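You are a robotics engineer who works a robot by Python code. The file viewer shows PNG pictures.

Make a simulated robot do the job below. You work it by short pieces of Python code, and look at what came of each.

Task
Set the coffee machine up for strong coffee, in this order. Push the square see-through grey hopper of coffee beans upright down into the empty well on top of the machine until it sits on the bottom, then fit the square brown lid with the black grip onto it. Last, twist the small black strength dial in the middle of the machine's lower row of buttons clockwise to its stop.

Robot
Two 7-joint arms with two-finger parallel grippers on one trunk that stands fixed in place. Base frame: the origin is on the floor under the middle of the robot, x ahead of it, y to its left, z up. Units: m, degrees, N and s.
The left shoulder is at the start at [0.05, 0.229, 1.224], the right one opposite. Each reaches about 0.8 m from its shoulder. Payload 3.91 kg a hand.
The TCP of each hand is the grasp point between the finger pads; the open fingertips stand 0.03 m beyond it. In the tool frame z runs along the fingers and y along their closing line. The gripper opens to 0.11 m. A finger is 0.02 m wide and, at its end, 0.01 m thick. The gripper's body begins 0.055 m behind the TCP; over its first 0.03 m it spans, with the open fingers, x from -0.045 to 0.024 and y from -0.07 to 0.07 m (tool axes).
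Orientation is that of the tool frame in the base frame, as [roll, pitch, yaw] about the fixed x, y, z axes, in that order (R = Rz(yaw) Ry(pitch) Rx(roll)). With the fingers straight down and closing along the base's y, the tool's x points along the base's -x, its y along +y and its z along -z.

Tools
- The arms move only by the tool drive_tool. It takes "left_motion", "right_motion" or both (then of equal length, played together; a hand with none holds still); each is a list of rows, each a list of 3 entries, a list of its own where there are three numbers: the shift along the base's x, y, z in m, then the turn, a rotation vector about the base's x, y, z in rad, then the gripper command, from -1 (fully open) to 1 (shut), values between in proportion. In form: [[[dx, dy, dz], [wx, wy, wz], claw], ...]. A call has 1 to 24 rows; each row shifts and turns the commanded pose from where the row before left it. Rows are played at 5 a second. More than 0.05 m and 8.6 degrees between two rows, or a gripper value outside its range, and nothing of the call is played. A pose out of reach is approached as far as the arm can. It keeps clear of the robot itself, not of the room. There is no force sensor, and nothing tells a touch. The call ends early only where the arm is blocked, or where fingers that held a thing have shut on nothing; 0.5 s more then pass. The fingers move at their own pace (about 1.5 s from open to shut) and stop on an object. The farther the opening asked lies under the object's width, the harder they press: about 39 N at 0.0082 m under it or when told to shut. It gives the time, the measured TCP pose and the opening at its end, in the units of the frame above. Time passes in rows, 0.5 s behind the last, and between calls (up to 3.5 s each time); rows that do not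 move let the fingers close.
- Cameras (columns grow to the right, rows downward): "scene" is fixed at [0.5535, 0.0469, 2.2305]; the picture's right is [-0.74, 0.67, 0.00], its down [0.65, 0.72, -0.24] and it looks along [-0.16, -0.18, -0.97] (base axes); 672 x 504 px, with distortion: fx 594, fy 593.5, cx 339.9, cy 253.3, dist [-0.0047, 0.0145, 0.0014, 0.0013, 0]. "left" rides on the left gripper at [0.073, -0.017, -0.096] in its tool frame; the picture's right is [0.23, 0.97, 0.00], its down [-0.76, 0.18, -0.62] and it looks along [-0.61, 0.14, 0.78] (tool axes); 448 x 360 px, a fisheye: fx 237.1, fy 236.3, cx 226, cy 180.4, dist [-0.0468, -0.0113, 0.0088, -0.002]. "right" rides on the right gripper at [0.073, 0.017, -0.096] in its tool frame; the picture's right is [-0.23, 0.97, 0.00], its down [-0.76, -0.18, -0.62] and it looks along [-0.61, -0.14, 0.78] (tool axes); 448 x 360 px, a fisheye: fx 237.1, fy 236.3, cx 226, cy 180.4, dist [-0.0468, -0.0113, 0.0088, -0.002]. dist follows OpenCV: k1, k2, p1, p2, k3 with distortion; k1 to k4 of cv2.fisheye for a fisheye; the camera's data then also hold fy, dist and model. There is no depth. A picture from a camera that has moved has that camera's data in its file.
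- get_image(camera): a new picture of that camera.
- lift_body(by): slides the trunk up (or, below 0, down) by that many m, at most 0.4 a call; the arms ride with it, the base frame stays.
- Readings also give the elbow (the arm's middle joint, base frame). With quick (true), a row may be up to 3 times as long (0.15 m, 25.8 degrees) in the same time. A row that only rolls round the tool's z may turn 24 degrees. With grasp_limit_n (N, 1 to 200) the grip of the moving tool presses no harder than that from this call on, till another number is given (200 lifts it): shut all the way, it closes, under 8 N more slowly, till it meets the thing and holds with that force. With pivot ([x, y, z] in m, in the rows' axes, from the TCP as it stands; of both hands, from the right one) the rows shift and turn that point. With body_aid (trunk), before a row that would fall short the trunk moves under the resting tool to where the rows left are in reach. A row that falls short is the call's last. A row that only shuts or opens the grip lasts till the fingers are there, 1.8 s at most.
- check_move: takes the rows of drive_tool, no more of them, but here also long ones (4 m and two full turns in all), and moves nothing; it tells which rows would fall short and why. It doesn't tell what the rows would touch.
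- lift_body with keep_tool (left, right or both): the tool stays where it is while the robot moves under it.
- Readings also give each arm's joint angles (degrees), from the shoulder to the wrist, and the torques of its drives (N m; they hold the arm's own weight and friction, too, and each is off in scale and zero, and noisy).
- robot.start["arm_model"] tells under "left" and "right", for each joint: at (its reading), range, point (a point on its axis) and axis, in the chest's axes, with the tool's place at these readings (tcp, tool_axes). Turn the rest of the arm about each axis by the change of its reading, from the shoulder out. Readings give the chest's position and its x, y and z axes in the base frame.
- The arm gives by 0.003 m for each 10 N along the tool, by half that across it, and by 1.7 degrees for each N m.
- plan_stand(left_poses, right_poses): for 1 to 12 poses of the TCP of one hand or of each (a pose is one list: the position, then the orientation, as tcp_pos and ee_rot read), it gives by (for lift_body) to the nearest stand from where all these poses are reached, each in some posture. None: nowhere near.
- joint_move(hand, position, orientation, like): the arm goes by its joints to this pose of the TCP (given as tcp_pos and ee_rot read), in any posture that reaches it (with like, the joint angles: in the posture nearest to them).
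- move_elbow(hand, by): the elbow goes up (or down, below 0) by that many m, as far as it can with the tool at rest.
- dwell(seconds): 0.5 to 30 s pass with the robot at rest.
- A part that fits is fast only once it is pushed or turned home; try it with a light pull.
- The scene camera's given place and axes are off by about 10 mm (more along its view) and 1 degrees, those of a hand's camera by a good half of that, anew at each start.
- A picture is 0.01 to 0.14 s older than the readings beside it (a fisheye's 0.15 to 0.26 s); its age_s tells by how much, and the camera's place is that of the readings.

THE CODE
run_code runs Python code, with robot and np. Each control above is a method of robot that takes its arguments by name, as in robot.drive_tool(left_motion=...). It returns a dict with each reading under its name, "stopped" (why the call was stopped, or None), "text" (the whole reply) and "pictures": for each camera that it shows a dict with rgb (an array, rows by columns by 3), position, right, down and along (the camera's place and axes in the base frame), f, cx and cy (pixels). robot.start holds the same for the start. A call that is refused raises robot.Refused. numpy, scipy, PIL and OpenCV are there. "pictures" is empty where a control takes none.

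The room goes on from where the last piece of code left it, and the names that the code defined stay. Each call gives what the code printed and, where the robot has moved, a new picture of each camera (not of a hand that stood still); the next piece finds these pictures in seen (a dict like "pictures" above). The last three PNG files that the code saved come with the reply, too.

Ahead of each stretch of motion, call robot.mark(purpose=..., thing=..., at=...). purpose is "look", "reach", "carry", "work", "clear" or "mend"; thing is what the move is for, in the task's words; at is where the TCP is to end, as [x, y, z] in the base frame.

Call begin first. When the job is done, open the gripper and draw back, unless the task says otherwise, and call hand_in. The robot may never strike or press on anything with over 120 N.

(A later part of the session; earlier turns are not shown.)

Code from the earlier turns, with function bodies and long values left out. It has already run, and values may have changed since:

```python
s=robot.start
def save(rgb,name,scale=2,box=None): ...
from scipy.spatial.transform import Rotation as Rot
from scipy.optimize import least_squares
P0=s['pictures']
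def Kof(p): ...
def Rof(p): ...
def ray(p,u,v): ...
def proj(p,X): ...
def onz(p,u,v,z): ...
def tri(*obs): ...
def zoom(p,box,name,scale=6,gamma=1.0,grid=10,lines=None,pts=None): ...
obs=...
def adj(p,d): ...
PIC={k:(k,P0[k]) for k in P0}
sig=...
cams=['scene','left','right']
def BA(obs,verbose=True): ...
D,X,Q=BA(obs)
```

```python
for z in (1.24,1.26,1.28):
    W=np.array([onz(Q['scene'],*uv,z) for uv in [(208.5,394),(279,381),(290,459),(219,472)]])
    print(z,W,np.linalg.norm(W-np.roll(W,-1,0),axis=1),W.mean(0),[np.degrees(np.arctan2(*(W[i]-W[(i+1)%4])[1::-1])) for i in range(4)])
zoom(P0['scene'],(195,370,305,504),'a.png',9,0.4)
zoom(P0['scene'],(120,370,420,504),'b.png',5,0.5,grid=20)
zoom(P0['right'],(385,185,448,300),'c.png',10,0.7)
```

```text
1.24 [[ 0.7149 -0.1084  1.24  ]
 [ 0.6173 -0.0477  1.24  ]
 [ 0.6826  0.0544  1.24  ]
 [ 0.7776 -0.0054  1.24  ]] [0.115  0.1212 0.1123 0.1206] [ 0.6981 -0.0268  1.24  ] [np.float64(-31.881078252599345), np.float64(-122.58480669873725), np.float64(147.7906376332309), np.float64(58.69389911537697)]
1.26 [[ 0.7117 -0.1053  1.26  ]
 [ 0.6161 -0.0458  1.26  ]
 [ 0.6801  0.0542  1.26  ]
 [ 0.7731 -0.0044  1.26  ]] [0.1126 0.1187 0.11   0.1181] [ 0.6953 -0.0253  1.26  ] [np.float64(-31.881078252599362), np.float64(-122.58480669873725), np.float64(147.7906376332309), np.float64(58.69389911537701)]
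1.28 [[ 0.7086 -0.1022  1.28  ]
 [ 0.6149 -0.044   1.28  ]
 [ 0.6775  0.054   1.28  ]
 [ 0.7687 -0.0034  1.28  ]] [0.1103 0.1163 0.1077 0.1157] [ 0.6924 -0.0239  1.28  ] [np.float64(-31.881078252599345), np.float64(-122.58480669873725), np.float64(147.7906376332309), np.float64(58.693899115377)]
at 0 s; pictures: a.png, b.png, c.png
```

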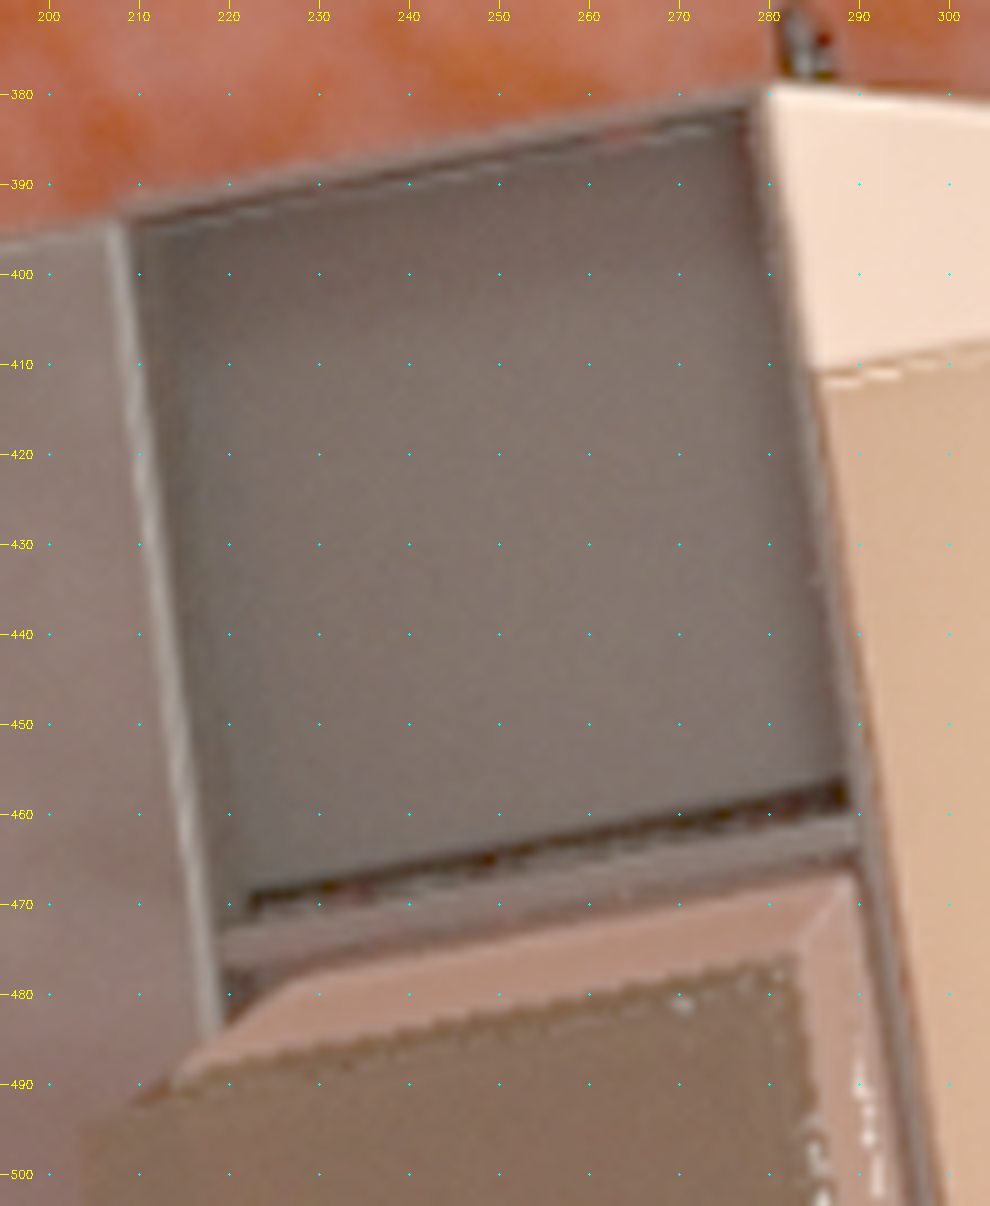

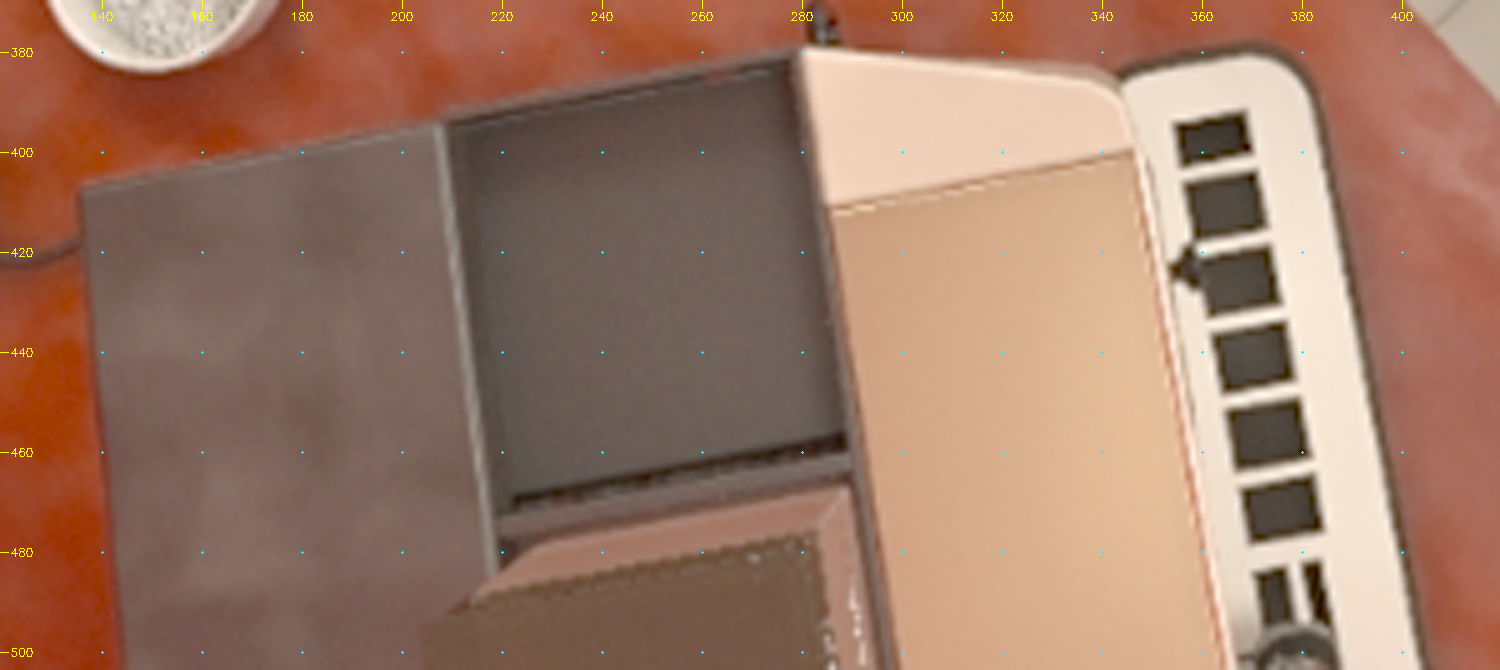

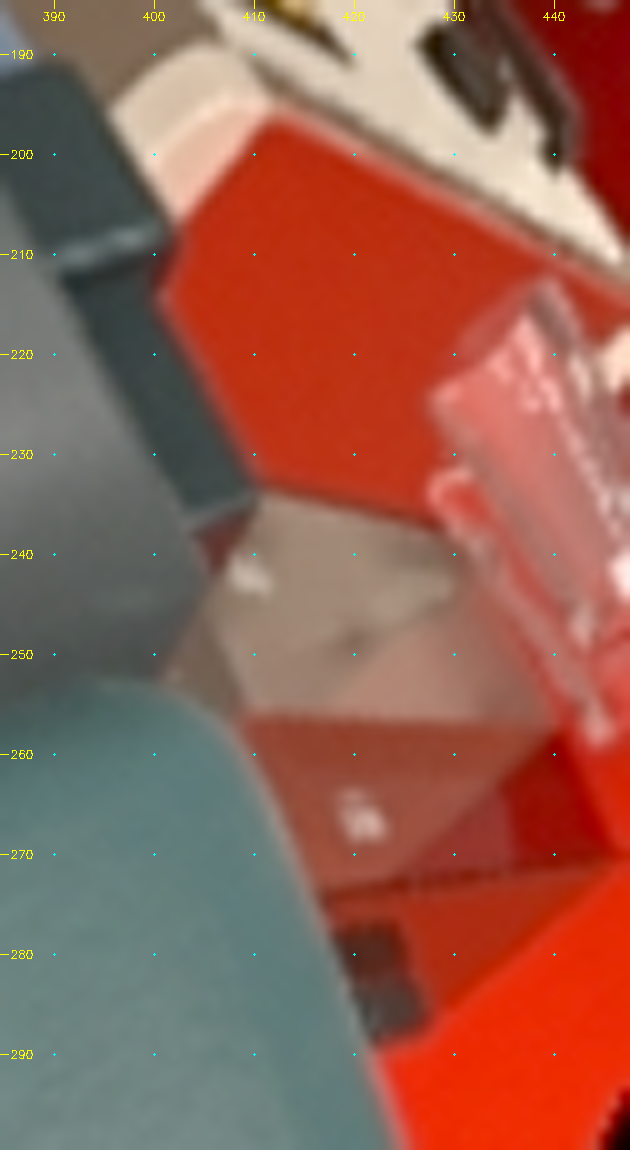

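```python
def Rtool(az,pitch,roll=0):
    a,t=np.radians([az,pitch])
    z=np.array([np.cos(t)*np.cos(a),np.cos(t)*np.sin(a),-np.sin(t)])
    x=np.array([np.sin(t)*np.cos(a),np.sin(t)*np.sin(a),np.cos(t)])
    return Rot.from_matrix(np.array([x,np.cross(z,x),z]).T)*Rot.from_euler('z',roll,degrees=True)
def hz(az): a=np.radians(az); return np.array([np.cos(a),np.sin(a),0])
UP=np.array([0,0,1.])
def pose(r,h): return np.array(r[h+'_tcp_pos'],float),Rot.from_euler('xyz',r[h+'_ee_rot'],degrees=True)
def eul(R): return R.as_euler('xyz',degrees=True)
def longrows(p,R,wps,claw=-1):
    rows=[]
    for q,S in wps:
        rows.append([(q-p).tolist(),(S*R.inv()).as_rotvec().tolist(),claw]);p,R=q,S
    return rows
Hc=np.array([0.519,-0.336,0.917]);Haz=72.5
Wc=np.array([0.6925,-0.024,1.28]);Waz=58
th=25
g=Hc+UP*0.093-0.012*hz(Haz);Rg=Rtool(Haz,th)
pre=g-0.10*Rg.as_matrix()[:,2]
w=Wc+UP*(0.093+0.025)-0.012*hz(Waz);Rw=Rtool(Waz,th)
p,R=pose(s,'right')
print(robot.check_move(right_motion=longrows(p,R,[(pre,Rg),(g,Rg),(g+UP*0.39,Rg),(w,Rw),(w-UP*0.08,Rw)]))['text'])
Lc=np.array([0.514,-0.693,0.945])
for t in (25,30,35,40):
    Rl=Rtool(Waz,t)
    for zz in (1.37,1.40):
        print(t,zz,robot.plan_stand(right_poses=[list(np.r_[Wc[:2],zz]-0.02*Rl.as_matrix()[:,2])+list(eul(Rl))])['text'])
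print(tri((Q['scene'],283.5,475.5),(Q['right'],416,274)))
```

```text
right hand would fall short: row 4, 5 (row 4: joint 2 at its end (1 is at the shoulder); short by 0.13 m and 6.0 degrees; another posture of the arm reaches the last pose; with body_aid the robot looks for a place from which the rows are in reach)
25 1.37 by: None
25 1.4 by: None
30 1.37 by: None
30 1.4 by: None
35 1.37 by: None
35 1.4 by: None
40 1.37 by: None
40 1.4 by: None
(array([0.6847, 0.0588, 1.3998]), [0.0044, 0.0044])
at 0 s; pictures: scene
```

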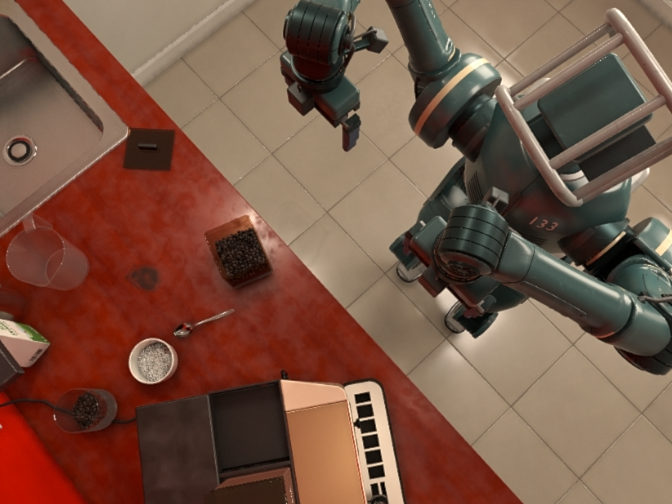

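```python
AM=s['arm_model']
def fk(h,q,cz=1.2257,full=False):
    m=AM[h];R=np.eye(3);t=np.zeros(3);pts=[];axs=[]
    for i in range(7):
        a=np.array(m['axis'][i]);a/=np.linalg.norm(a);pt=np.array(m['point'][i])
        pts.append(R@pt+t);axs.append(R@a)
        Ri=Rot.from_rotvec(a*np.radians(q[i]-m['at'][i])).as_matrix()
        t=R@(pt-Ri@pt)+t;R=R@Ri
    c=np.array([-0.0009,0.0016,cz-0.0015])
    P=R@np.array(m['tcp'])+t+c;S=Rot.from_matrix(R@np.array(m['tool_axes']).T)
    return (P,S,np.array(pts)+c,np.array(axs)) if full else (P,S)
def ik(h,P,S,q0,cz=1.2257,wq=1e-5):
    lo,hi=np.array(AM[h]['range']).T;q0=np.clip(q0,lo+1e-3,hi-1e-3)
    def r(q):
        a,b=fk(h,q,cz);return np.r_[a-P,0.2*(b*S.inv()).as_rotvec(),wq*(q-q0)]
    o=least_squares(r,q0,bounds=(lo,hi));return o.x,np.linalg.norm(o.fun[:6])
q0=np.array(s['right_joint angles'])
print(fk('right',q0)[0])
for e in (2,10,20,30,40,50):
    q=q0.copy();q[3]=e;_,_,pts,_=fk('right',q,full=True);print(e,np.linalg.norm(pts[5]-pts[1]))
rng=np.random.default_rng(0)
lo,hi=np.array(AM['right']['range']).T
for name,(P,S) in {'g':(g,Rg),'w':(w,Rw)}.items():
  for cz in (1.2257,1.2847):
    print(name,cz)
    for i in range(8):
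        q,e=ik('right',P,S,q0 if i==0 else rng.uniform(lo,hi),cz)
        print('  ',np.round(q),round(e,4),fk('right',q,cz,True)[2][3])
```

```text
[ 0.3083 -0.2775  1.4353]
2 0.6106885239864359
10 0.6112471812482305
20 0.607759952713137
30 0.5996485562624781
40 0.5869747763058887
50 0.5698351547537237
g 1.2257
   [ -66.  131.   12.   71.   34.   68. -130.] 0.0 [ 0.2449 -0.4595  1.29  ]
   [  73.   33. -147.    2.   38.  109. -112.] 0.0666 [ 0.2989 -0.3854  1.1286]
   [  36.   20.   30.   71. -111.  115.  -77.] 0.0 [ 0.2313 -0.3431  1.0008]
   [ 32.  29.  18.  71. -97. 105. -75.] 0.0 [ 0.206  -0.3821  1.0052]
   [-59. 147. -17.  98.  85.  68. 172.] 0.1049 [ 0.278  -0.4012  1.3421]
   [ 31.  32.  14.  71. -92. 102. -74.] 0.0 [ 0.1986 -0.395   1.0095]
   [ 29.  39.   4.  71. -83.  95. -75.] 0.0 [ 0.1843 -0.4225  1.0238]
   [ 42.  62. -43.  71. -45.  72. -86.] 0.0 [ 0.1646 -0.4954  1.1176]
g 1.2847
   [ -66.  137.    0.   77.   48.   63. -143.] 0.0301 [ 0.2652 -0.4378  1.3576]
   [  83.   21. -147.    2. -164.  -96. -172.] 0.4041 [ 0.3385 -0.3287  1.2333]
   [  83.   21. -147.    2. -164.  -96. -172.] 0.4041 [ 0.3385 -0.3287  1.2333]
   [  82.    5.  119.   64.  122.  115. -143.] 0.0 [ 0.3525 -0.2713  1.2328]
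   [ 44.  60. -55.  64. -38.  69. -97.] 0.0 [ 0.1748 -0.4883  1.1707]
   [170.  87. 147. 114.  57.  19. 172.] 0.157 [ 0.0664 -0.5376  1.2845]
   [ 28.  31.  12.  64. -93.  99. -84.] 0.0 [ 0.1904 -0.3901  1.0594]
   [170.  89. 147. 109. 164. -20.  62.] 0.1712 [ 0.0651 -0.5376  1.2771]
w 1.2257
   [-66. 147.  89.  70. -52.  36. -24.] 0.0713 [ 0.2967 -0.3795  1.334 ]
   [110. -16.  68.  25. 164.  84. -54.] 0.0 [ 0.3308 -0.1594  1.3362]
   [116.  -5. 142.   2.  91.  73. -51.] 0.005 [ 0.335  -0.2126  1.3449]
   [102.  -4.  -2.  25.  50. -80. 141.] 0.0 [ 0.3467 -0.2041  1.3102]
   [ 107.   22.  -74.   65.   90.  -47. -172.] 0.0686 [ 0.3289 -0.3252  1.3171]
   [ 121.    6. -119.   25.  -10.   59.  -47.] 0.0 [ 0.3198 -0.245   1.3755]
   [116.   8. -94.  25. -38.  61. -42.] 0.0 [ 0.3286 -0.2507  1.3577]
   [ 120.   -7. -147.    2. -164.  -72. -172.] 0.1885 [ 0.3215 -0.1762  1.3645]
w 1.2847
   [-66. 147.  81.  72. -46.  32. -29.] 0.0581 [ 0.2977 -0.3797  1.3904]
   [110.  -5.  99.   2. -46. -74. 125.] 0.0217 [ 0.3418 -0.2186  1.3869]
   [ -66.  147.   83.   81.  100.  -27. -172.] 0.0736 [ 0.2975 -0.3796  1.391 ]
   [ -57.  147.   59.   77. -164.  -20.  100.] 0.0823 [ 0.2809 -0.3819  1.4208]
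   [ 128.    7. -147.   43. -155.  -48.  116.] 0.0 [ 0.3043 -0.2551  1.4581]
   [128. -17. 147.  43.  98.  70. -78.] 0.0 [ 0.2971 -0.1476  1.4524]
   [-66. 147.  81.  72. -46.  32. -29.] 0.0581 [ 0.2977 -0.3797  1.3904]
   [  88.   -4.   -2.   43. -131.   82.  -37.] 0.0 [ 0.3587 -0.204   1.2938]
at 0 s; pictures: none, as the robot has not moved
```

```python
def ps(P,S): return [float(v) for v in np.r_[P,eul(S)]]
for nm,(P,S) in {'g':(g,Rg),'w':(w,Rw),'w2':(w-0.06*UP,Rw)}.items():
    print(nm,robot.plan_stand(right_poses=[ps(P,S)])['text'])
for az in (58,30,-32):
  for t in (0,10,15,20,25,30):
    Rl=Rtool(az,t)
    print(az,t,[robot.plan_stand(right_poses=[ps(np.r_[Wc[:2],zz]-0.02*Rl.as_matrix()[:,2],Rl)])['text'] for zz in (1.36,1.40,1.43)])
qp,e=ik('right',pre,Rg,np.array([44,60,-55,64,-38,69,-97.]))
print(pre,qp,e)
for a in np.linspace(0,1,9):
    P,S,pts,_=fk('right',q0+(qp-q0)*a,full=True);print(P,pts[3],pts[5])
```

```text
g by: -0.1
w by: None
w2 by: 0.0
code9:8: UserWarning: Gimbal lock detected. Setting third angle to zero since it is not possible to uniquely determine all angles.
  print(az,t,[robot.plan_stand(right_poses=[ps(np.r_[Wc[:2],zz]-0.02*Rl.as_matrix()[:,2],Rl)])['text'] for zz in (1.36,1.40,1.43)])
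58 0 ['by: 0.0', 'by: 0.0', 'by: 0.0']
58 10 ['by: 0.0', 'by: 0.0', 'by: None']
58 15 ['by: 0.0', 'by: None', 'by: None']
58 20 ['by: 0.0', 'by: None', 'by: None']
58 25 ['by: None', 'by: None', 'by: None']
58 30 ['by: None', 'by: None', 'by: None']
30 0 ['by: 0.0', 'by: 0.0', 'by: 0.0']
30 10 ['by: 0.0', 'by: 0.0', 'by: 0.0']
30 15 ['by: 0.0', 'by: 0.0', 'by: 0.0']
30 20 ['by: 0.0', 'by: 0.0', 'by: 0.0']
30 25 ['by: 0.0', 'by: 0.0', 'by: 0.0']
30 30 ['by: 0.0', 'by: 0.0', 'by: None']
-32 0 ['by: 0.0', 'by: None', 'by: None']
-32 10 ['by: None', 'by: None', 'by: None']
-32 15 ['by: None', 'by: None', 'by: None']
-32 20 ['by: None', 'by: None', 'by: None']
-32 25 ['by: None', 'by: None', 'by: None']
-32 30 ['by: None', 'by: None', 'by: None']
[ 0.4881 -0.4339  1.0523] [ 51.1727  70.5406 -51.4453  61.8517 -35.9818  83.5465 -91.9452] 7.38551062524426e-07
[ 0.3083 -0.2775  1.4353] [ 0.0732 -0.3986  1.4823] [ 0.3083 -0.2773  1.6253]
[ 0.3145 -0.3519  1.4293] [ 0.0481 -0.4401  1.4506] [ 0.2953 -0.39    1.6144]
[ 0.3203 -0.4211  1.4039] [ 0.0312 -0.4756  1.4102] [ 0.2817 -0.4923  1.5757]
[ 0.3302 -0.478   1.3599] [ 0.0246 -0.5039  1.3637] [ 0.2755 -0.5762  1.5131]
[ 0.348  -0.5161  1.3014] [ 0.0294 -0.5239  1.3147] [ 0.2821 -0.6353  1.4338]
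[ 0.375  -0.531   1.2346] [ 0.0456 -0.5351  1.2666] [ 0.3039 -0.6663  1.3474]
[ 0.4099 -0.5208  1.1669] [ 0.0723 -0.5372  1.2229] [ 0.3397 -0.6686  1.2634]
[ 0.4492 -0.4869  1.1046] [ 0.1076 -0.5302  1.1865] [ 0.3857 -0.6444  1.19  ]
[ 0.4881 -0.4339  1.0523] [ 0.1488 -0.5145  1.1599] [ 0.4364 -0.5981  1.1326]
at 0 s; pictures: scene
```

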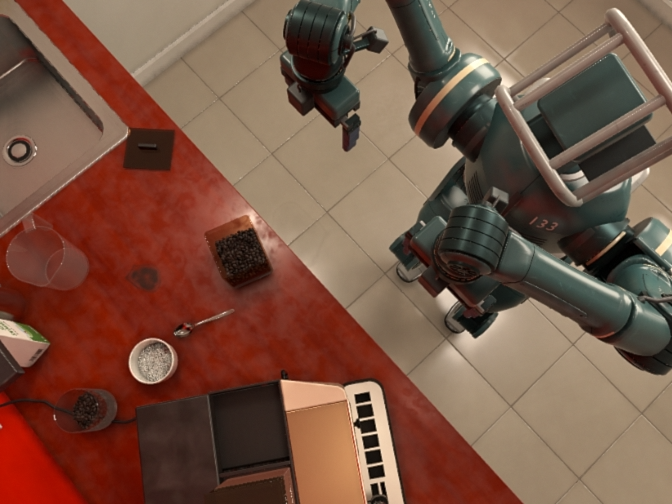

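```python
import warnings;warnings.filterwarnings('ignore')
th=20
g=Hc+UP*0.093-0.012*hz(Haz);Rg=Rtool(Haz,th)
pre=g-0.11*Rg.as_matrix()[:,2]
qp,e=ik('right',pre,Rg,np.array([44,60,-55,64,-38,69,-97.]));print(qp,e)
robot.mark(purpose='reach',thing='hopper of coffee beans',at=g.tolist())
r=robot.joint_move(hand='right',position=pre.tolist(),orientation=eul(Rg).tolist(),like=qp.tolist())
print(r['text'])
```

```text
[ 49.012   69.1757 -50.2032  56.5921 -31.4956  87.0036 -96.1427] 1.1183441783822561e-06
clock: 3.0
left_tcp_pos: [0.3514, 0.0172, 1.4353]
left_ee_rot: [180.0, 0.0, 180.0]
left_grip_width: 0.1104
left_joint angles: [147.1, 6.9, -97.6, 61.4, -37.5, 115.1, -117.1]
left_joint torques: [10.71, 3.75, 3.42, -3.6, 0.07, 0.14, -0.09]
left_elbow: [0.2189, 0.2468, 1.4828]
right_tcp_pos: [0.4839, -0.4461, 1.0465]
right_ee_rot: [-179.4, -70.0, 72.0]
right_grip_width: 0.1099
right_joint angles: [47.1, 69.0, -47.3, 57.5, -32.7, 86.9, -95.2]
right_joint torques: [8.86, 8.34, 6.11, 1.56, 1.01, 0.0, 0.04]
right_elbow: [0.1492, -0.5128, 1.1481]
trunk travel left (down, up): [-0.444, 0.059]
chest position: [-0.0008, 0.0016, 1.2261]
chest axes: [[1.0, 0.0, -0.0002], [0.0, 1.0, 0.0], [0.0002, 0.0, 1.0]]
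at 3 s; pictures: scene, right
```

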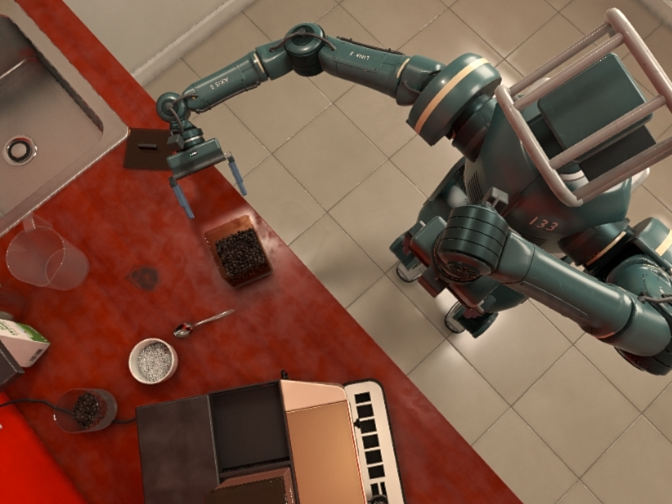

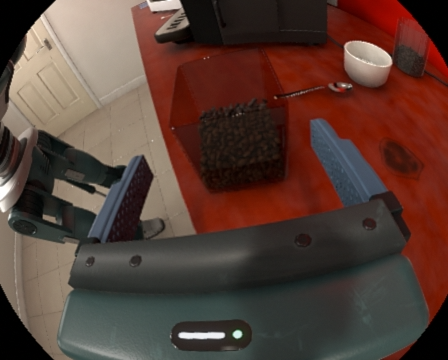

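```python
P1=dict(seen);r1=r
zoom(P1['right'],(160,40,300,200),'a.png',8,0.55)
zoom(P1['scene'],(150,130,280,260),'b.png',9,0.7)
zoom(P1['right'],(100,100,400,260),'c.png',5,0.7,grid=20)
```

```text
at 3 s; pictures: a.png, b.png, c.png
```

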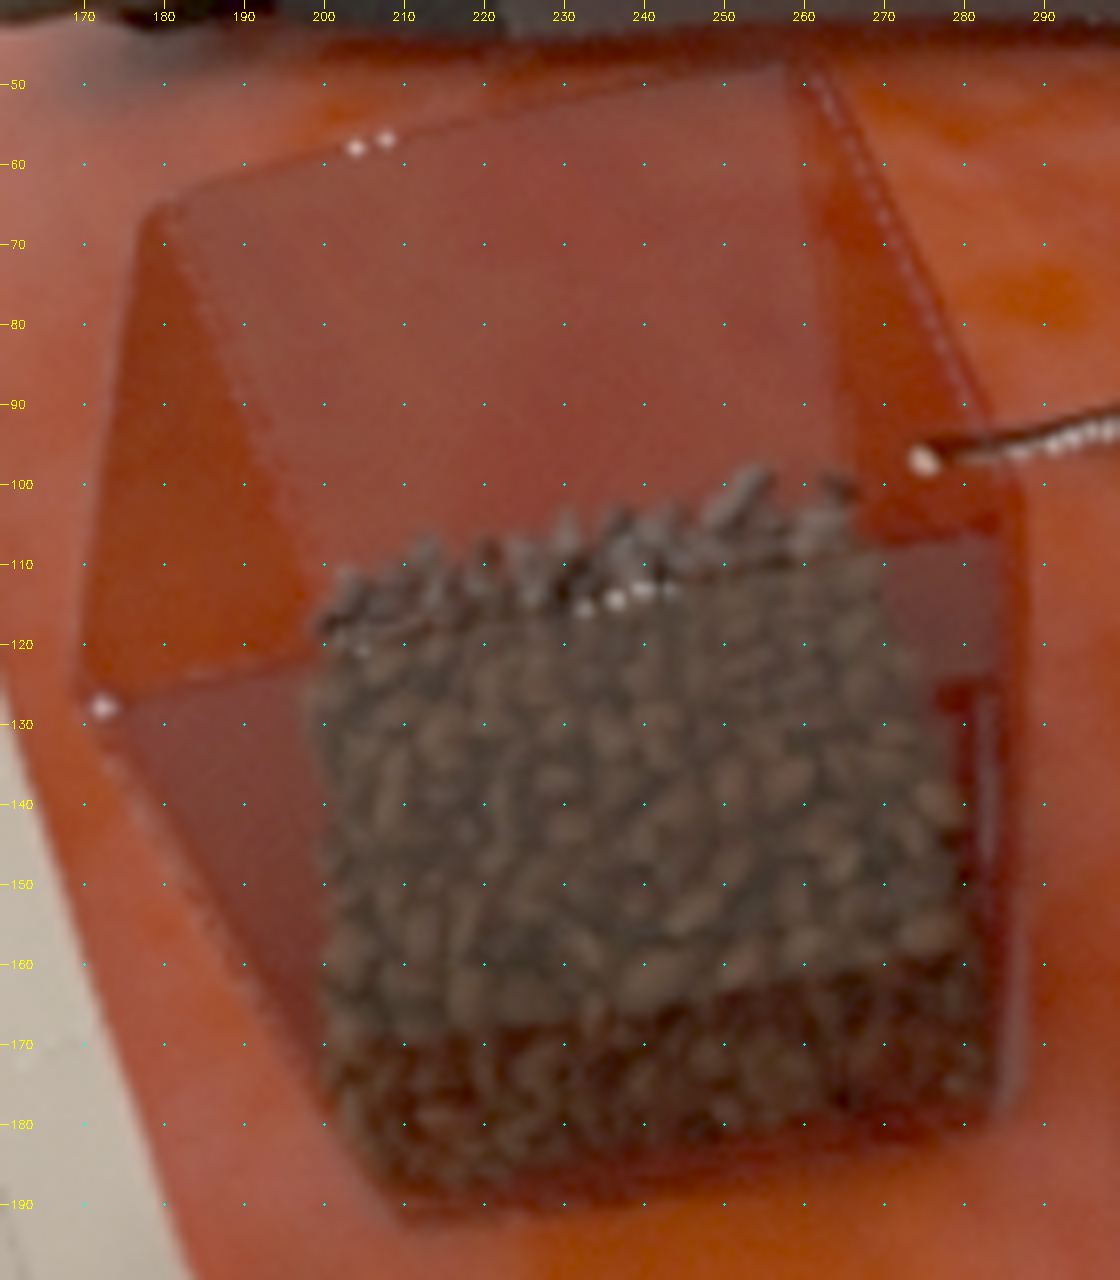

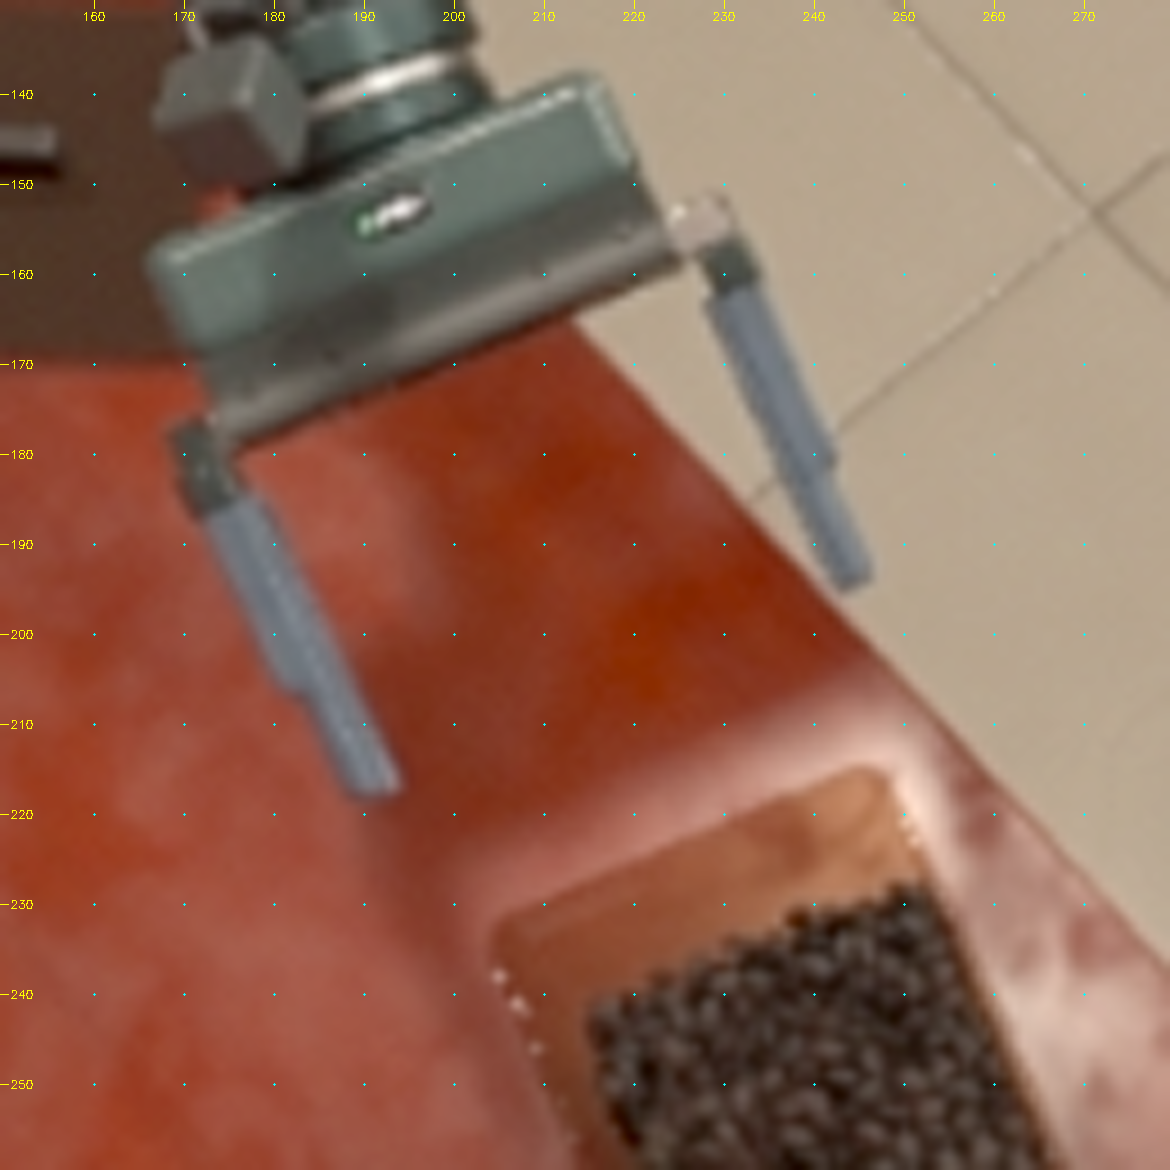

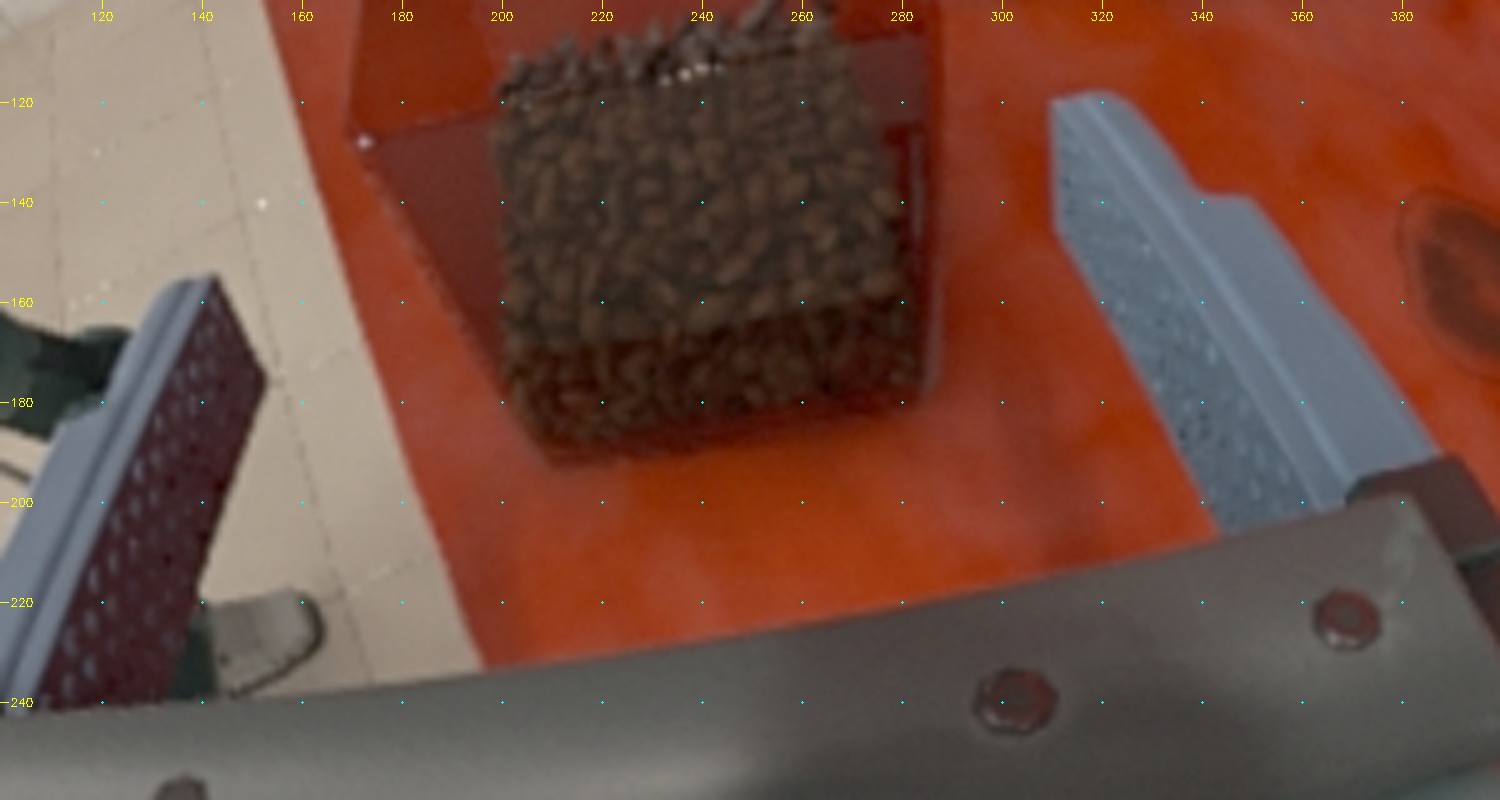

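```python
PIC['r1']=('right',P1['right']);PIC['s1']=('scene',P1['scene'])
# parametric fit
par={'zc':(0.917,1),'hx':(0.519,1),'hy':(-0.336,1),'ha':(np.radians(72.5),1),'hl':(0.107,1),'hw':(0.098,1),'hh':(0.115,1),'hl0':(0.107,1),'hw0':(0.098,1),
     'lx':(0.514,1),'ly':(-0.693,1),'lz':(0.922,1),'la':(np.radians(-46),1),'ll':(0.112,1),'lw':(0.102,1),'ft':(0.03,0.001),'fw':(0.01,0.001)}
def rect(x,y,z,a,l,w,i,j): return np.array([x+i*l/2*np.cos(a)-j*w/2*np.sin(a),y+i*l/2*np.sin(a)+j*w/2*np.cos(a),z])
def Ht(i,j): return lambda v:rect(v['hx'],v['hy'],v['zc']+v['hh'],v['ha'],v['hl'],v['hw'],i,j)
def Hb(i,j): return lambda v:rect(v['hx'],v['hy'],v['zc'],v['ha'],v['hl0'],v['hw0'],i,j)
def Ld(i,j): return lambda v:rect(v['lx'],v['ly'],v['lz'],v['la'],v['ll'],v['lw'],i,j)
def Tip(rd,h,i,j):
    P,S=pose(rd,h);wd=rd[h+'_grip_width']/2
    return lambda v:P+S.apply([i*v['fw'],j*wd,v['ft']])
M={'hA':(Ht(-1,-1),{**obs['hA'],'r1':(287.5,103)}),
'hB':(Ht(-1,1),{**obs['hB'],'r1':(168.5,129)}),
'hC':(Ht(1,1),{'right':(246.5,129),'r1':(177.5,65)}),
'hD':(Ht(1,-1),{**obs['hD'],'r1':(262,46)}),
'hA0':(Hb(-1,-1),{'r1':(287,180)}),
'hB0':(Hb(-1,1),{**obs['hB0'],'r1':(208.5,193.5)}),
'hC0':(Hb(1,1),obs['hC0']),
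'hD0':(Hb(1,-1),{'scene':(234,289)}),
'L1':(Ld(1,-1),obs['L1']),'L2':(Ld(-1,-1),obs['L2']),'L3':(Ld(-1,1),obs['L3']),'L4':(Ld(1,1),obs['L4']),
't1':(Tip(r1,'right',1,-1),{'r1':(142.5,154.3),'s1':(242.5,195.5)}),
't2':(Tip(r1,'right',-1,-1),{'r1':(153,175.5)}),
't3':(Tip(r1,'right',1,1),{'r1':(309.5,119.5),'s1':(193.5,217)}),
't4':(Tip(r1,'right',-1,1),{'r1':(310,145)}),
'u1':(Tip(s,'left',1,-1),{'left':(133,120)}),'u2':(Tip(s,'left',-1,-1),{'left':(132.3,146)}),
'u3':(Tip(s,'left',1,1),{'left':(308.5,154.3)}),'u4':(Tip(s,'left',-1,1),{'left':(298,176)}),
}
F={k:dict(obs[k]) for k in ['s1a','s1b','s6c','s6d','tp','dial','stain','drain']}
F['spoon']={'scene':(234,309.5),'right':(253.3,146),'r1':(273,96.5)}
def fit(M,F,par,verbose=True,show=None):
    pn=list(par);fn=list(F);p0=np.array([par[k][0] for k in pn]);ps_=np.array([par[k][1] for k in pn])
    X0=np.array([tri(*[(PIC[c][1],*uv[:2]) for c,uv in F[n].items()])[0] for n in fn])
    def un(x):
        D={c:x[6*i:6*i+6] for i,c in enumerate(cams)}
        return D,dict(zip(pn,x[18:18+len(pn)])),dict(zip(fn,x[18+len(pn):].reshape(-1,3))),{k:adj(p,D[c]) for k,(c,p) in PIC.items()}
    def items(v,X):
        for n,(f,o) in M.items(): yield n,f(v),o
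        for n,o in F.items(): yield n,X[n],o
    def res(x):
        D,v,X,Q=un(x)
        r=[D[c]/sig[c] for c in cams]+[(x[18:18+len(pn)]-p0)/ps_]
        by={}
        for n,Xn,o in items(v,X):
            for k,uv in o.items(): by.setdefault(k,[]).append(np.r_[Xn,uv[:2],uv[2] if len(uv)>2 else 0.7])
        for k,A in by.items():
            A=np.array(A);r.append(((proj(Q[k],A[:,:3])-A[:,3:5])/A[:,5:]).ravel())
        return np.concatenate(r)
    o=least_squares(res,np.r_[np.zeros(18),p0,X0.ravel()],loss='soft_l1',f_scale=2,x_scale=0.01,max_nfev=40)
    D,v,X,Q=un(o.x);sd=np.sqrt(np.diag(np.linalg.inv(o.jac.T@o.jac)))
    if verbose:
        for i,c in enumerate(cams): print(c,D[c],sd[6*i:6*i+6])
        print({k:(round(float(v[k]),4),round(float(sd[18+i]),4)) for i,k in enumerate(pn)})
        for n,Xn,ob in items(v,X):
            if show is None or show(n): print(n,Xn,{k:np.round(proj(Q[k],Xn)[0]-uv[:2],1).tolist() for k,uv in ob.items()})
    return D,v,X,Q
D,V,X,Q=fit(M,F,par)
print(np.degrees(V['ha']),np.degrees(V['la']))
```

```text
scene [-0.0079  0.0035  0.0067 -0.0034 -0.003   0.0053] [0.0048 0.0052 0.004  0.0044 0.004  0.0034]
left [ 0.0046 -0.0011  0.0019 -0.0061  0.0019  0.0037] [0.0005 0.0009 0.0009 0.0028 0.0024 0.0023]
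right [-0.0031  0.0016 -0.004  -0.0031  0.013   0.0042] [0.0005 0.0008 0.001  0.0018 0.0023 0.0024]
{'zc': (0.9134, 0.0018), 'hx': (0.5226, 0.0005), 'hy': (-0.3326, 0.001), 'ha': (1.258, 0.0051), 'hl': (0.1057, 0.001), 'hw': (0.0972, 0.0008), 'hh': (0.1146, 0.0016), 'hl0': (0.1088, 0.0016), 'hw0': (0.0931, 0.0011), 'lx': (0.5173, 0.0016), 'ly': (-0.6896, 0.0029), 'lz': (0.9165, 0.0041), 'la': (-0.7821, 0.01), 'll': (0.1116, 0.0015), 'lw': (0.1023, 0.0015), 'ft': (0.0292, 0.001), 'fw': (0.0093, 0.0002)}
hA [ 0.5526 -0.3978  1.028 ] {'scene': [0.2, 0.5], 'right': [1.2, -0.2], 'left': [0.1, 0.2], 'r1': [0.8, 0.8]}
hB [ 0.4601 -0.3679  1.028 ] {'scene': [-0.1, 0.7], 'right': [0.6, 1.0], 'left': [0.2, 0.3], 'r1': [-0.5, -0.4]}
hC [ 0.4926 -0.2673  1.028 ] {'right': [0.5, 0.8], 'r1': [-0.4, -0.5]}
hD [ 0.5851 -0.2972  1.028 ] {'scene': [0.7, 1.2], 'right': [-1.1, -0.5], 'left': [0.3, -0.6], 'r1': [-0.3, -0.1]}
hA0 [ 0.5502 -0.3987  0.9134] {'r1': [-0.3, 0.1]}
hB0 [ 0.4616 -0.37    0.9134] {'right': [-0.4, -0.2], 'left': [-0.4, -0.3], 'r1': [-0.2, 0.5]}
hC0 [ 0.4951 -0.2665  0.9134] {'scene': [-1.3, -0.4], 'right': [0.3, -0.3], 'left': [-0.5, -0.1]}
hD0 [ 0.5837 -0.2951  0.9134] {'scene': [-0.6, -0.6]}
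L1 [ 0.5209 -0.7652  0.9165] {'scene': [0.6, 0.5], 'right': [-0.2, -0.1], 'left': [0.3, 0.4]}
L2 [ 0.4417 -0.6866  0.9165] {'scene': [-0.2, -0.2], 'right': [-0.1, -0.6], 'left': [0.0, -0.1]}
L3 [ 0.5138 -0.614   0.9165] {'scene': [-0.1, -0.6], 'right': [0.3, 0.4], 'left': [-0.0, -0.1]}
L4 [ 0.5929 -0.6926  0.9165] {'scene': [-0.4, -0.0], 'left': [0.1, 0.4]}
t1 [ 0.4406 -0.4004  1.0454] {'r1': [0.3, -0.2], 's1': [0.1, -0.3]}
t2 [ 0.4387 -0.4065  1.028 ] {'r1': [0.1, -0.2]}
t3 [ 0.5455 -0.4334  1.045 ] {'r1': [-0.6, 0.3], 's1': [0.2, -0.6]}
t4 [ 0.5435 -0.4394  1.0276] {'r1': [0.0, -0.3]}
u1 [ 0.3419 -0.038   1.4062] {'left': [0.0, -0.4]}
u2 [ 0.3605 -0.038   1.4062] {'left': [0.1, -0.2]}
u3 [0.3419 0.0724 1.4062] {'left': [0.2, 0.1]}
u4 [0.3605 0.0724 1.4062] {'left': [-0.2, 0.6]}
s1a [0.5391 0.0567 0.9763] {'scene': [0.5, 0.2], 'left': [-0.4, 0.1], 'right': [-0.3, 0.1]}
s1b [0.5147 0.0712 0.9767] {'scene': [-0.3, -0.1], 'left': [0.3, -0.0], 'right': [0.1, -0.1]}
s6c [0.6017 0.2109 0.9769] {'scene': [-0.1, -0.1], 'left': [0.2, 0.3], 'right': [-0.1, -0.3]}
s6d [0.6254 0.1968 0.9764] {'scene': [0.7, 0.3], 'left': [-1.2, -0.1], 'right': [-0.1, 0.2]}
tp [0.5593 0.05   1.2817] {'scene': [-0.4, -0.1], 'left': [0.1, 0.1], 'right': [0.3, -0.3]}
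dial [0.5726 0.0934 1.133 ] {'scene': [-0.4, 0.0], 'left': [-0.0, -0.2], 'right': [0.6, -0.2]}
stain [ 0.713  -0.4478  0.9131] {'scene': [0.1, -0.0], 'right': [-0.1, 0.4], 'left': [0.3, -0.2]}
drain [ 0.7739 -1.0237  0.735 ] {'scene': [0.1, -0.0], 'right': [-0.3, -0.0], 'left': [0.3, 0.2]}
spoon [ 0.6124 -0.2581  0.9104] {'scene': [0.3, -0.2], 'right': [0.2, 0.1], 'r1': [0.2, 0.0]}
72.08079814495413 -44.8083850119632
at 3 s; pictures: none, as the robot has not moved
```

```python
from scipy.interpolate import PchipInterpolator
from scipy.spatial.transform import Slerp
def mkrows(P,S,wps,claw,step=0.03,astep=6,nmin=2,ease=True):
    Ps=[P]+[a for a,b in wps];Ss=[S]+[b for a,b in wps]
    L=[0]
    for i in range(1,len(Ps)): L.append(L[-1]+max(np.linalg.norm(Ps[i]-Ps[i-1])/step,np.degrees((Ss[i]*Ss[i-1].inv()).magnitude())/astep,1e-3))
    n=max(nmin,int(np.ceil(L[-1]))+(2 if ease else 0))
    wt=np.ones(n)
    if ease and n>=4: wt[0]=wt[-1]=0.35;wt[1]=wt[-2]=0.75
    u=np.r_[0,np.cumsum(wt)]/wt.sum()*L[-1];u=np.minimum(u,L[-1])
    pp=PchipInterpolator(L,np.array(Ps))(u);ss=Slerp(L,Rot.concatenate(Ss))(u)
    cl=claw if callable(claw) else (lambda a:claw)
    return [[(pp[i+1]-pp[i]).tolist(),(ss[i+1]*ss[i].inv()).as_rotvec().tolist(),float(cl((i+1)/n))] for i in range(n)]
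CMD={'right':(pre.copy(),Rg),'left':pose(s,'left')}
def rep(r,h):
    P,S=pose(r,h);cP,cS=CMD[h]
    print('stopped',r['stopped'],'pos',P,'err mm',np.round((P-cP)*1000,1),'rot err',np.round(np.degrees((S*cS.inv()).as_rotvec()),2),'grip',r[h+'_grip_width'])
    print('   q',r[h+'_joint angles'],'tau',r[h+'_joint torques'],'chest',r['chest position'])
def go(h,wps,claw,step=0.03,astep=6,nmin=2,ease=True,**kw):
    rows=mkrows(*CMD[h],wps,claw,step,astep,nmin,ease)
    assert len(rows)<=24,len(rows)
    r=robot.drive_tool(**{h+'_motion':rows},**kw)
    CMD[h]=(np.array(wps[-1][0]),wps[-1][1]);rep(r,h)
    if r['stopped']: print(r['text'])
    return r
def grip(h,c,**kw):
    r=robot.drive_tool(**{h+'_motion':[[[0,0,0],[0,0,0],c]]},**kw);rep(r,h);return r
Hc=np.array([V['hx'],V['hy'],V['zc']]);Haz=np.degrees(V['ha'])
g=Hc+UP*0.093-0.012*hz(Haz);Rg=Rtool(Haz,th)
r=go('right',[(g-0.08*Rg.as_matrix()[:,2],Rg),(g,Rg)],-1,step=0.02)
```

```text
stopped None pos [ 0.5193 -0.3439  1.0068] err mm [0.4 0.1 0.4] rot err [-0.06  0.13 -0.1 ] grip 0.1099
   q [43.8, 62.4, -48.7, 69.0, -36.3, 69.9, -91.5] tau [10.69, 7.21, 6.34, 2.36, 0.82, -0.02, 0.04] chest [-0.0009, 0.0016, 1.2261]
at 5 s; pictures: scene, right
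```

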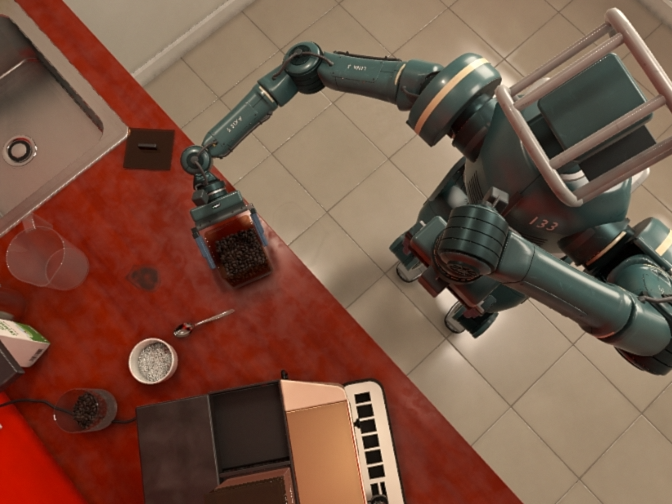

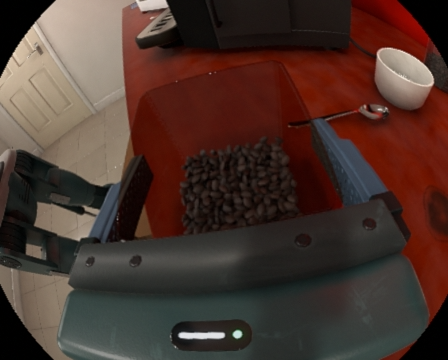

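```python
P2=dict(seen);r2=r
r=grip('right',1);r3=r
P3={c:robot.get_image(camera=c)['pictures'][c] for c in ('right','scene')}
def boxlines(c,a,l,w,h):
    b=[rect(c[0],c[1],c[2],np.radians(a),l,w,i,j) for i,j in [(1,1),(1,-1),(-1,-1),(-1,1),(1,1)]]
    t=[x+UP*h for x in b]
    return [b,t]+[[b[i],t[i]] for i in range(4)]
zoom(adj(P3['right'],D['right']),(100,0,400,260),'a.png',5,0.55,grid=20,lines=boxlines(Hc,Haz,V['hl'],V['hw'],V['hh']))
W=np.array([onz(Q['scene'],*uv,1.28) for uv in [(208.5,394),(279,381),(290,459),(219,472)]]);Wc=W.mean(0);print(Wc)
Rw=Rtool(58,th);w=Wc+UP*(0.093+0.025)-0.012*hz(58)
print(robot.check_move(right_motion=longrows(*CMD['right'],[(g+UP*0.30,Rg),(w-UP*0.059-0.13*hz(58),Rw),(w-UP*0.059,Rw),(w-UP*0.13,Rw)],1))['text'])
```

```text
stopped None pos [ 0.5195 -0.344   1.007 ] err mm [ 0.6 -0.   0.6] rot err [-0.06  0.13 -0.1 ] grip 0.1022
   q [43.9, 62.3, -48.7, 68.9, -36.4, 70.0, -91.4] tau [10.68, 7.25, 6.37, 2.28, 0.79, -0.03, 0.06] chest [-0.0009, 0.0016, 1.2261]
[ 0.6957 -0.0204  1.28  ]
every row is in reach
at 6 s; pictures: scene, right, a.png
```

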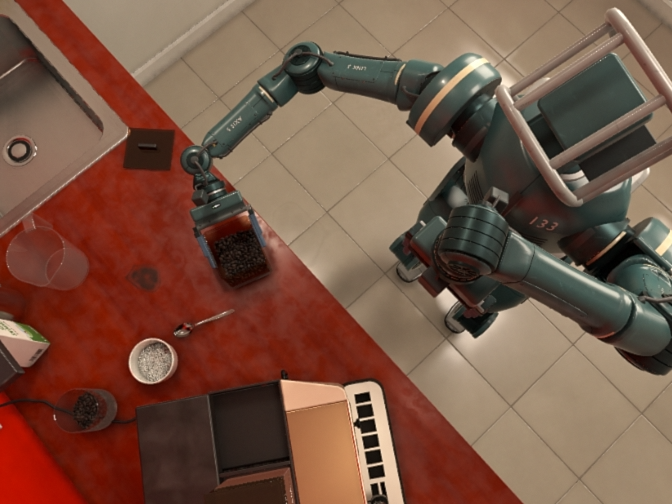

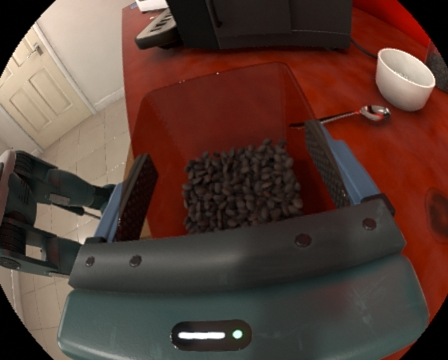

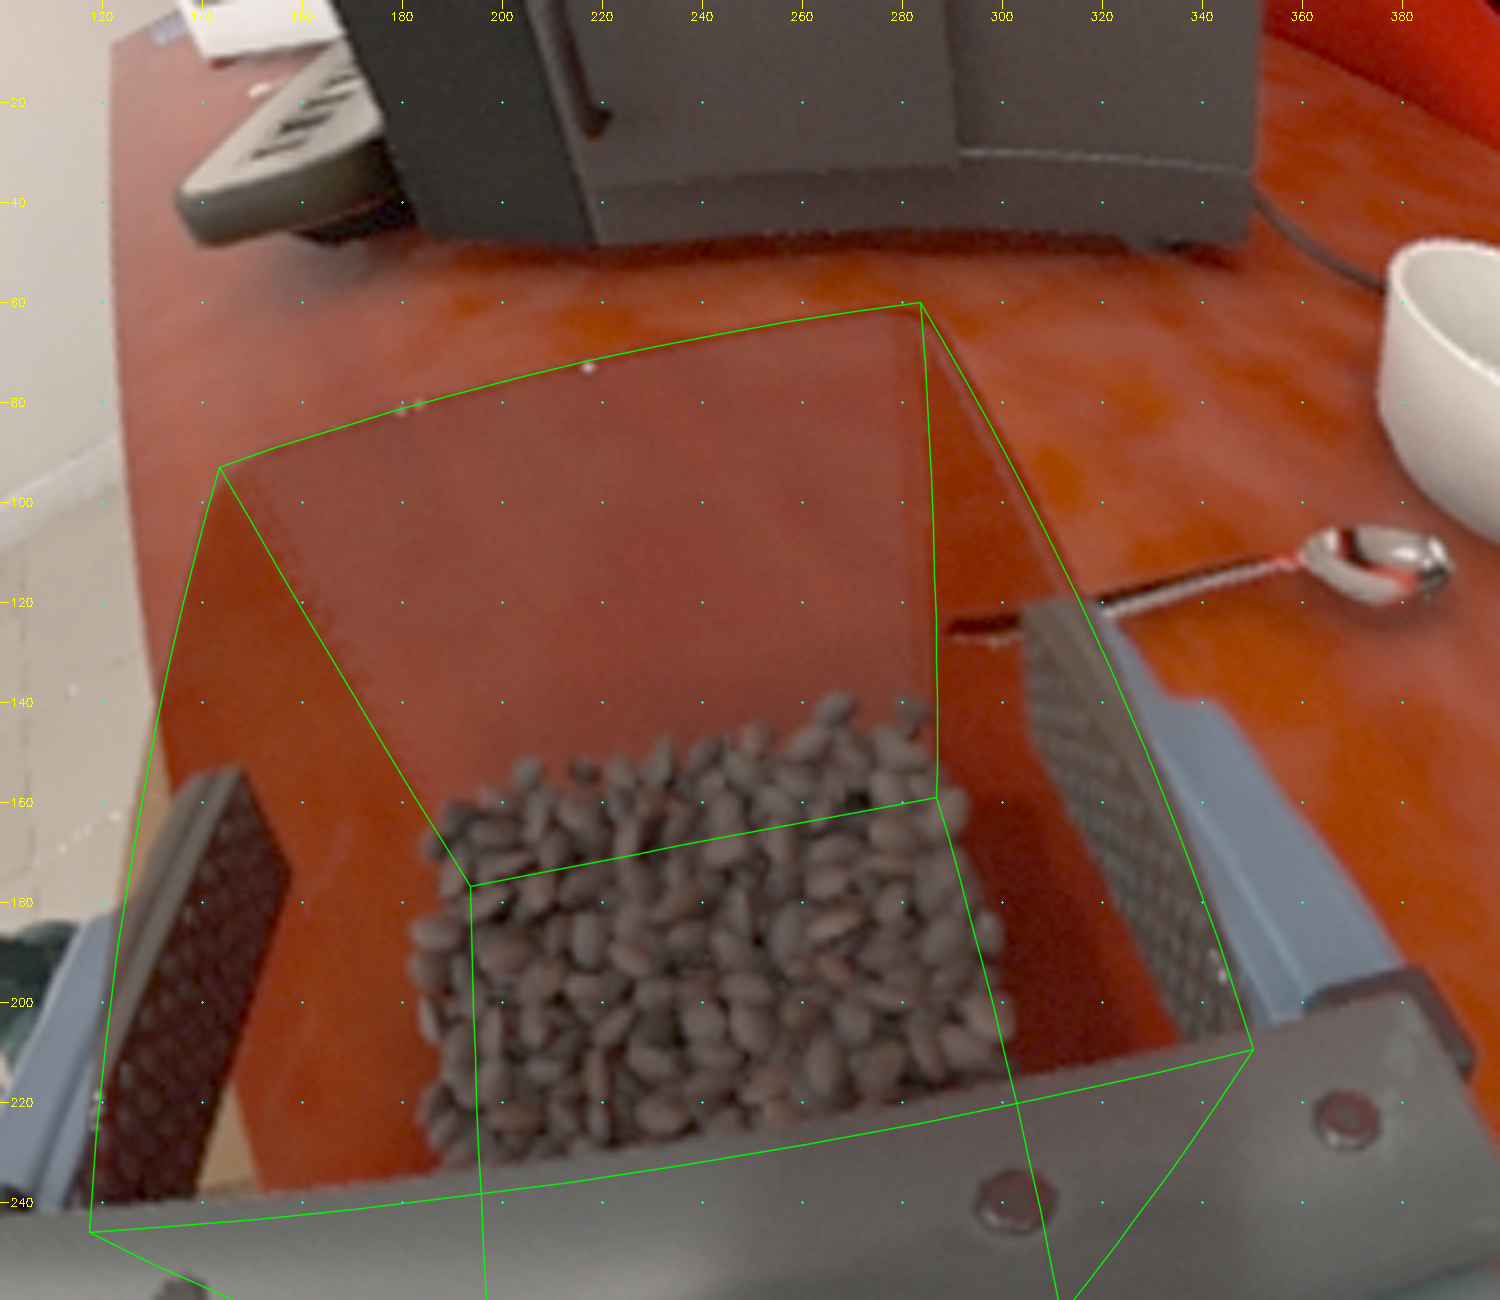

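```python
r=robot.get_image(camera='right');print(r['text']);print(r.keys())
zoom(adj(P2['right'],D['right']),(100,0,400,260),'b.png',5,0.55,grid=20,lines=boxlines(Hc,Haz,V['hl'],V['hw'],V['hh']))
zoom(adj(r['pictures']['right'],D['right']),(100,0,400,260),'a.png',5,0.55,grid=20)
zoom(seen['scene'],(180,180,290,300),'c.png',9,0.6)
```

```text
taken
dict_keys(['stopped', 'text', 'taken', 'pictures'])
at 6 s; pictures: b.png, a.png, c.png
```

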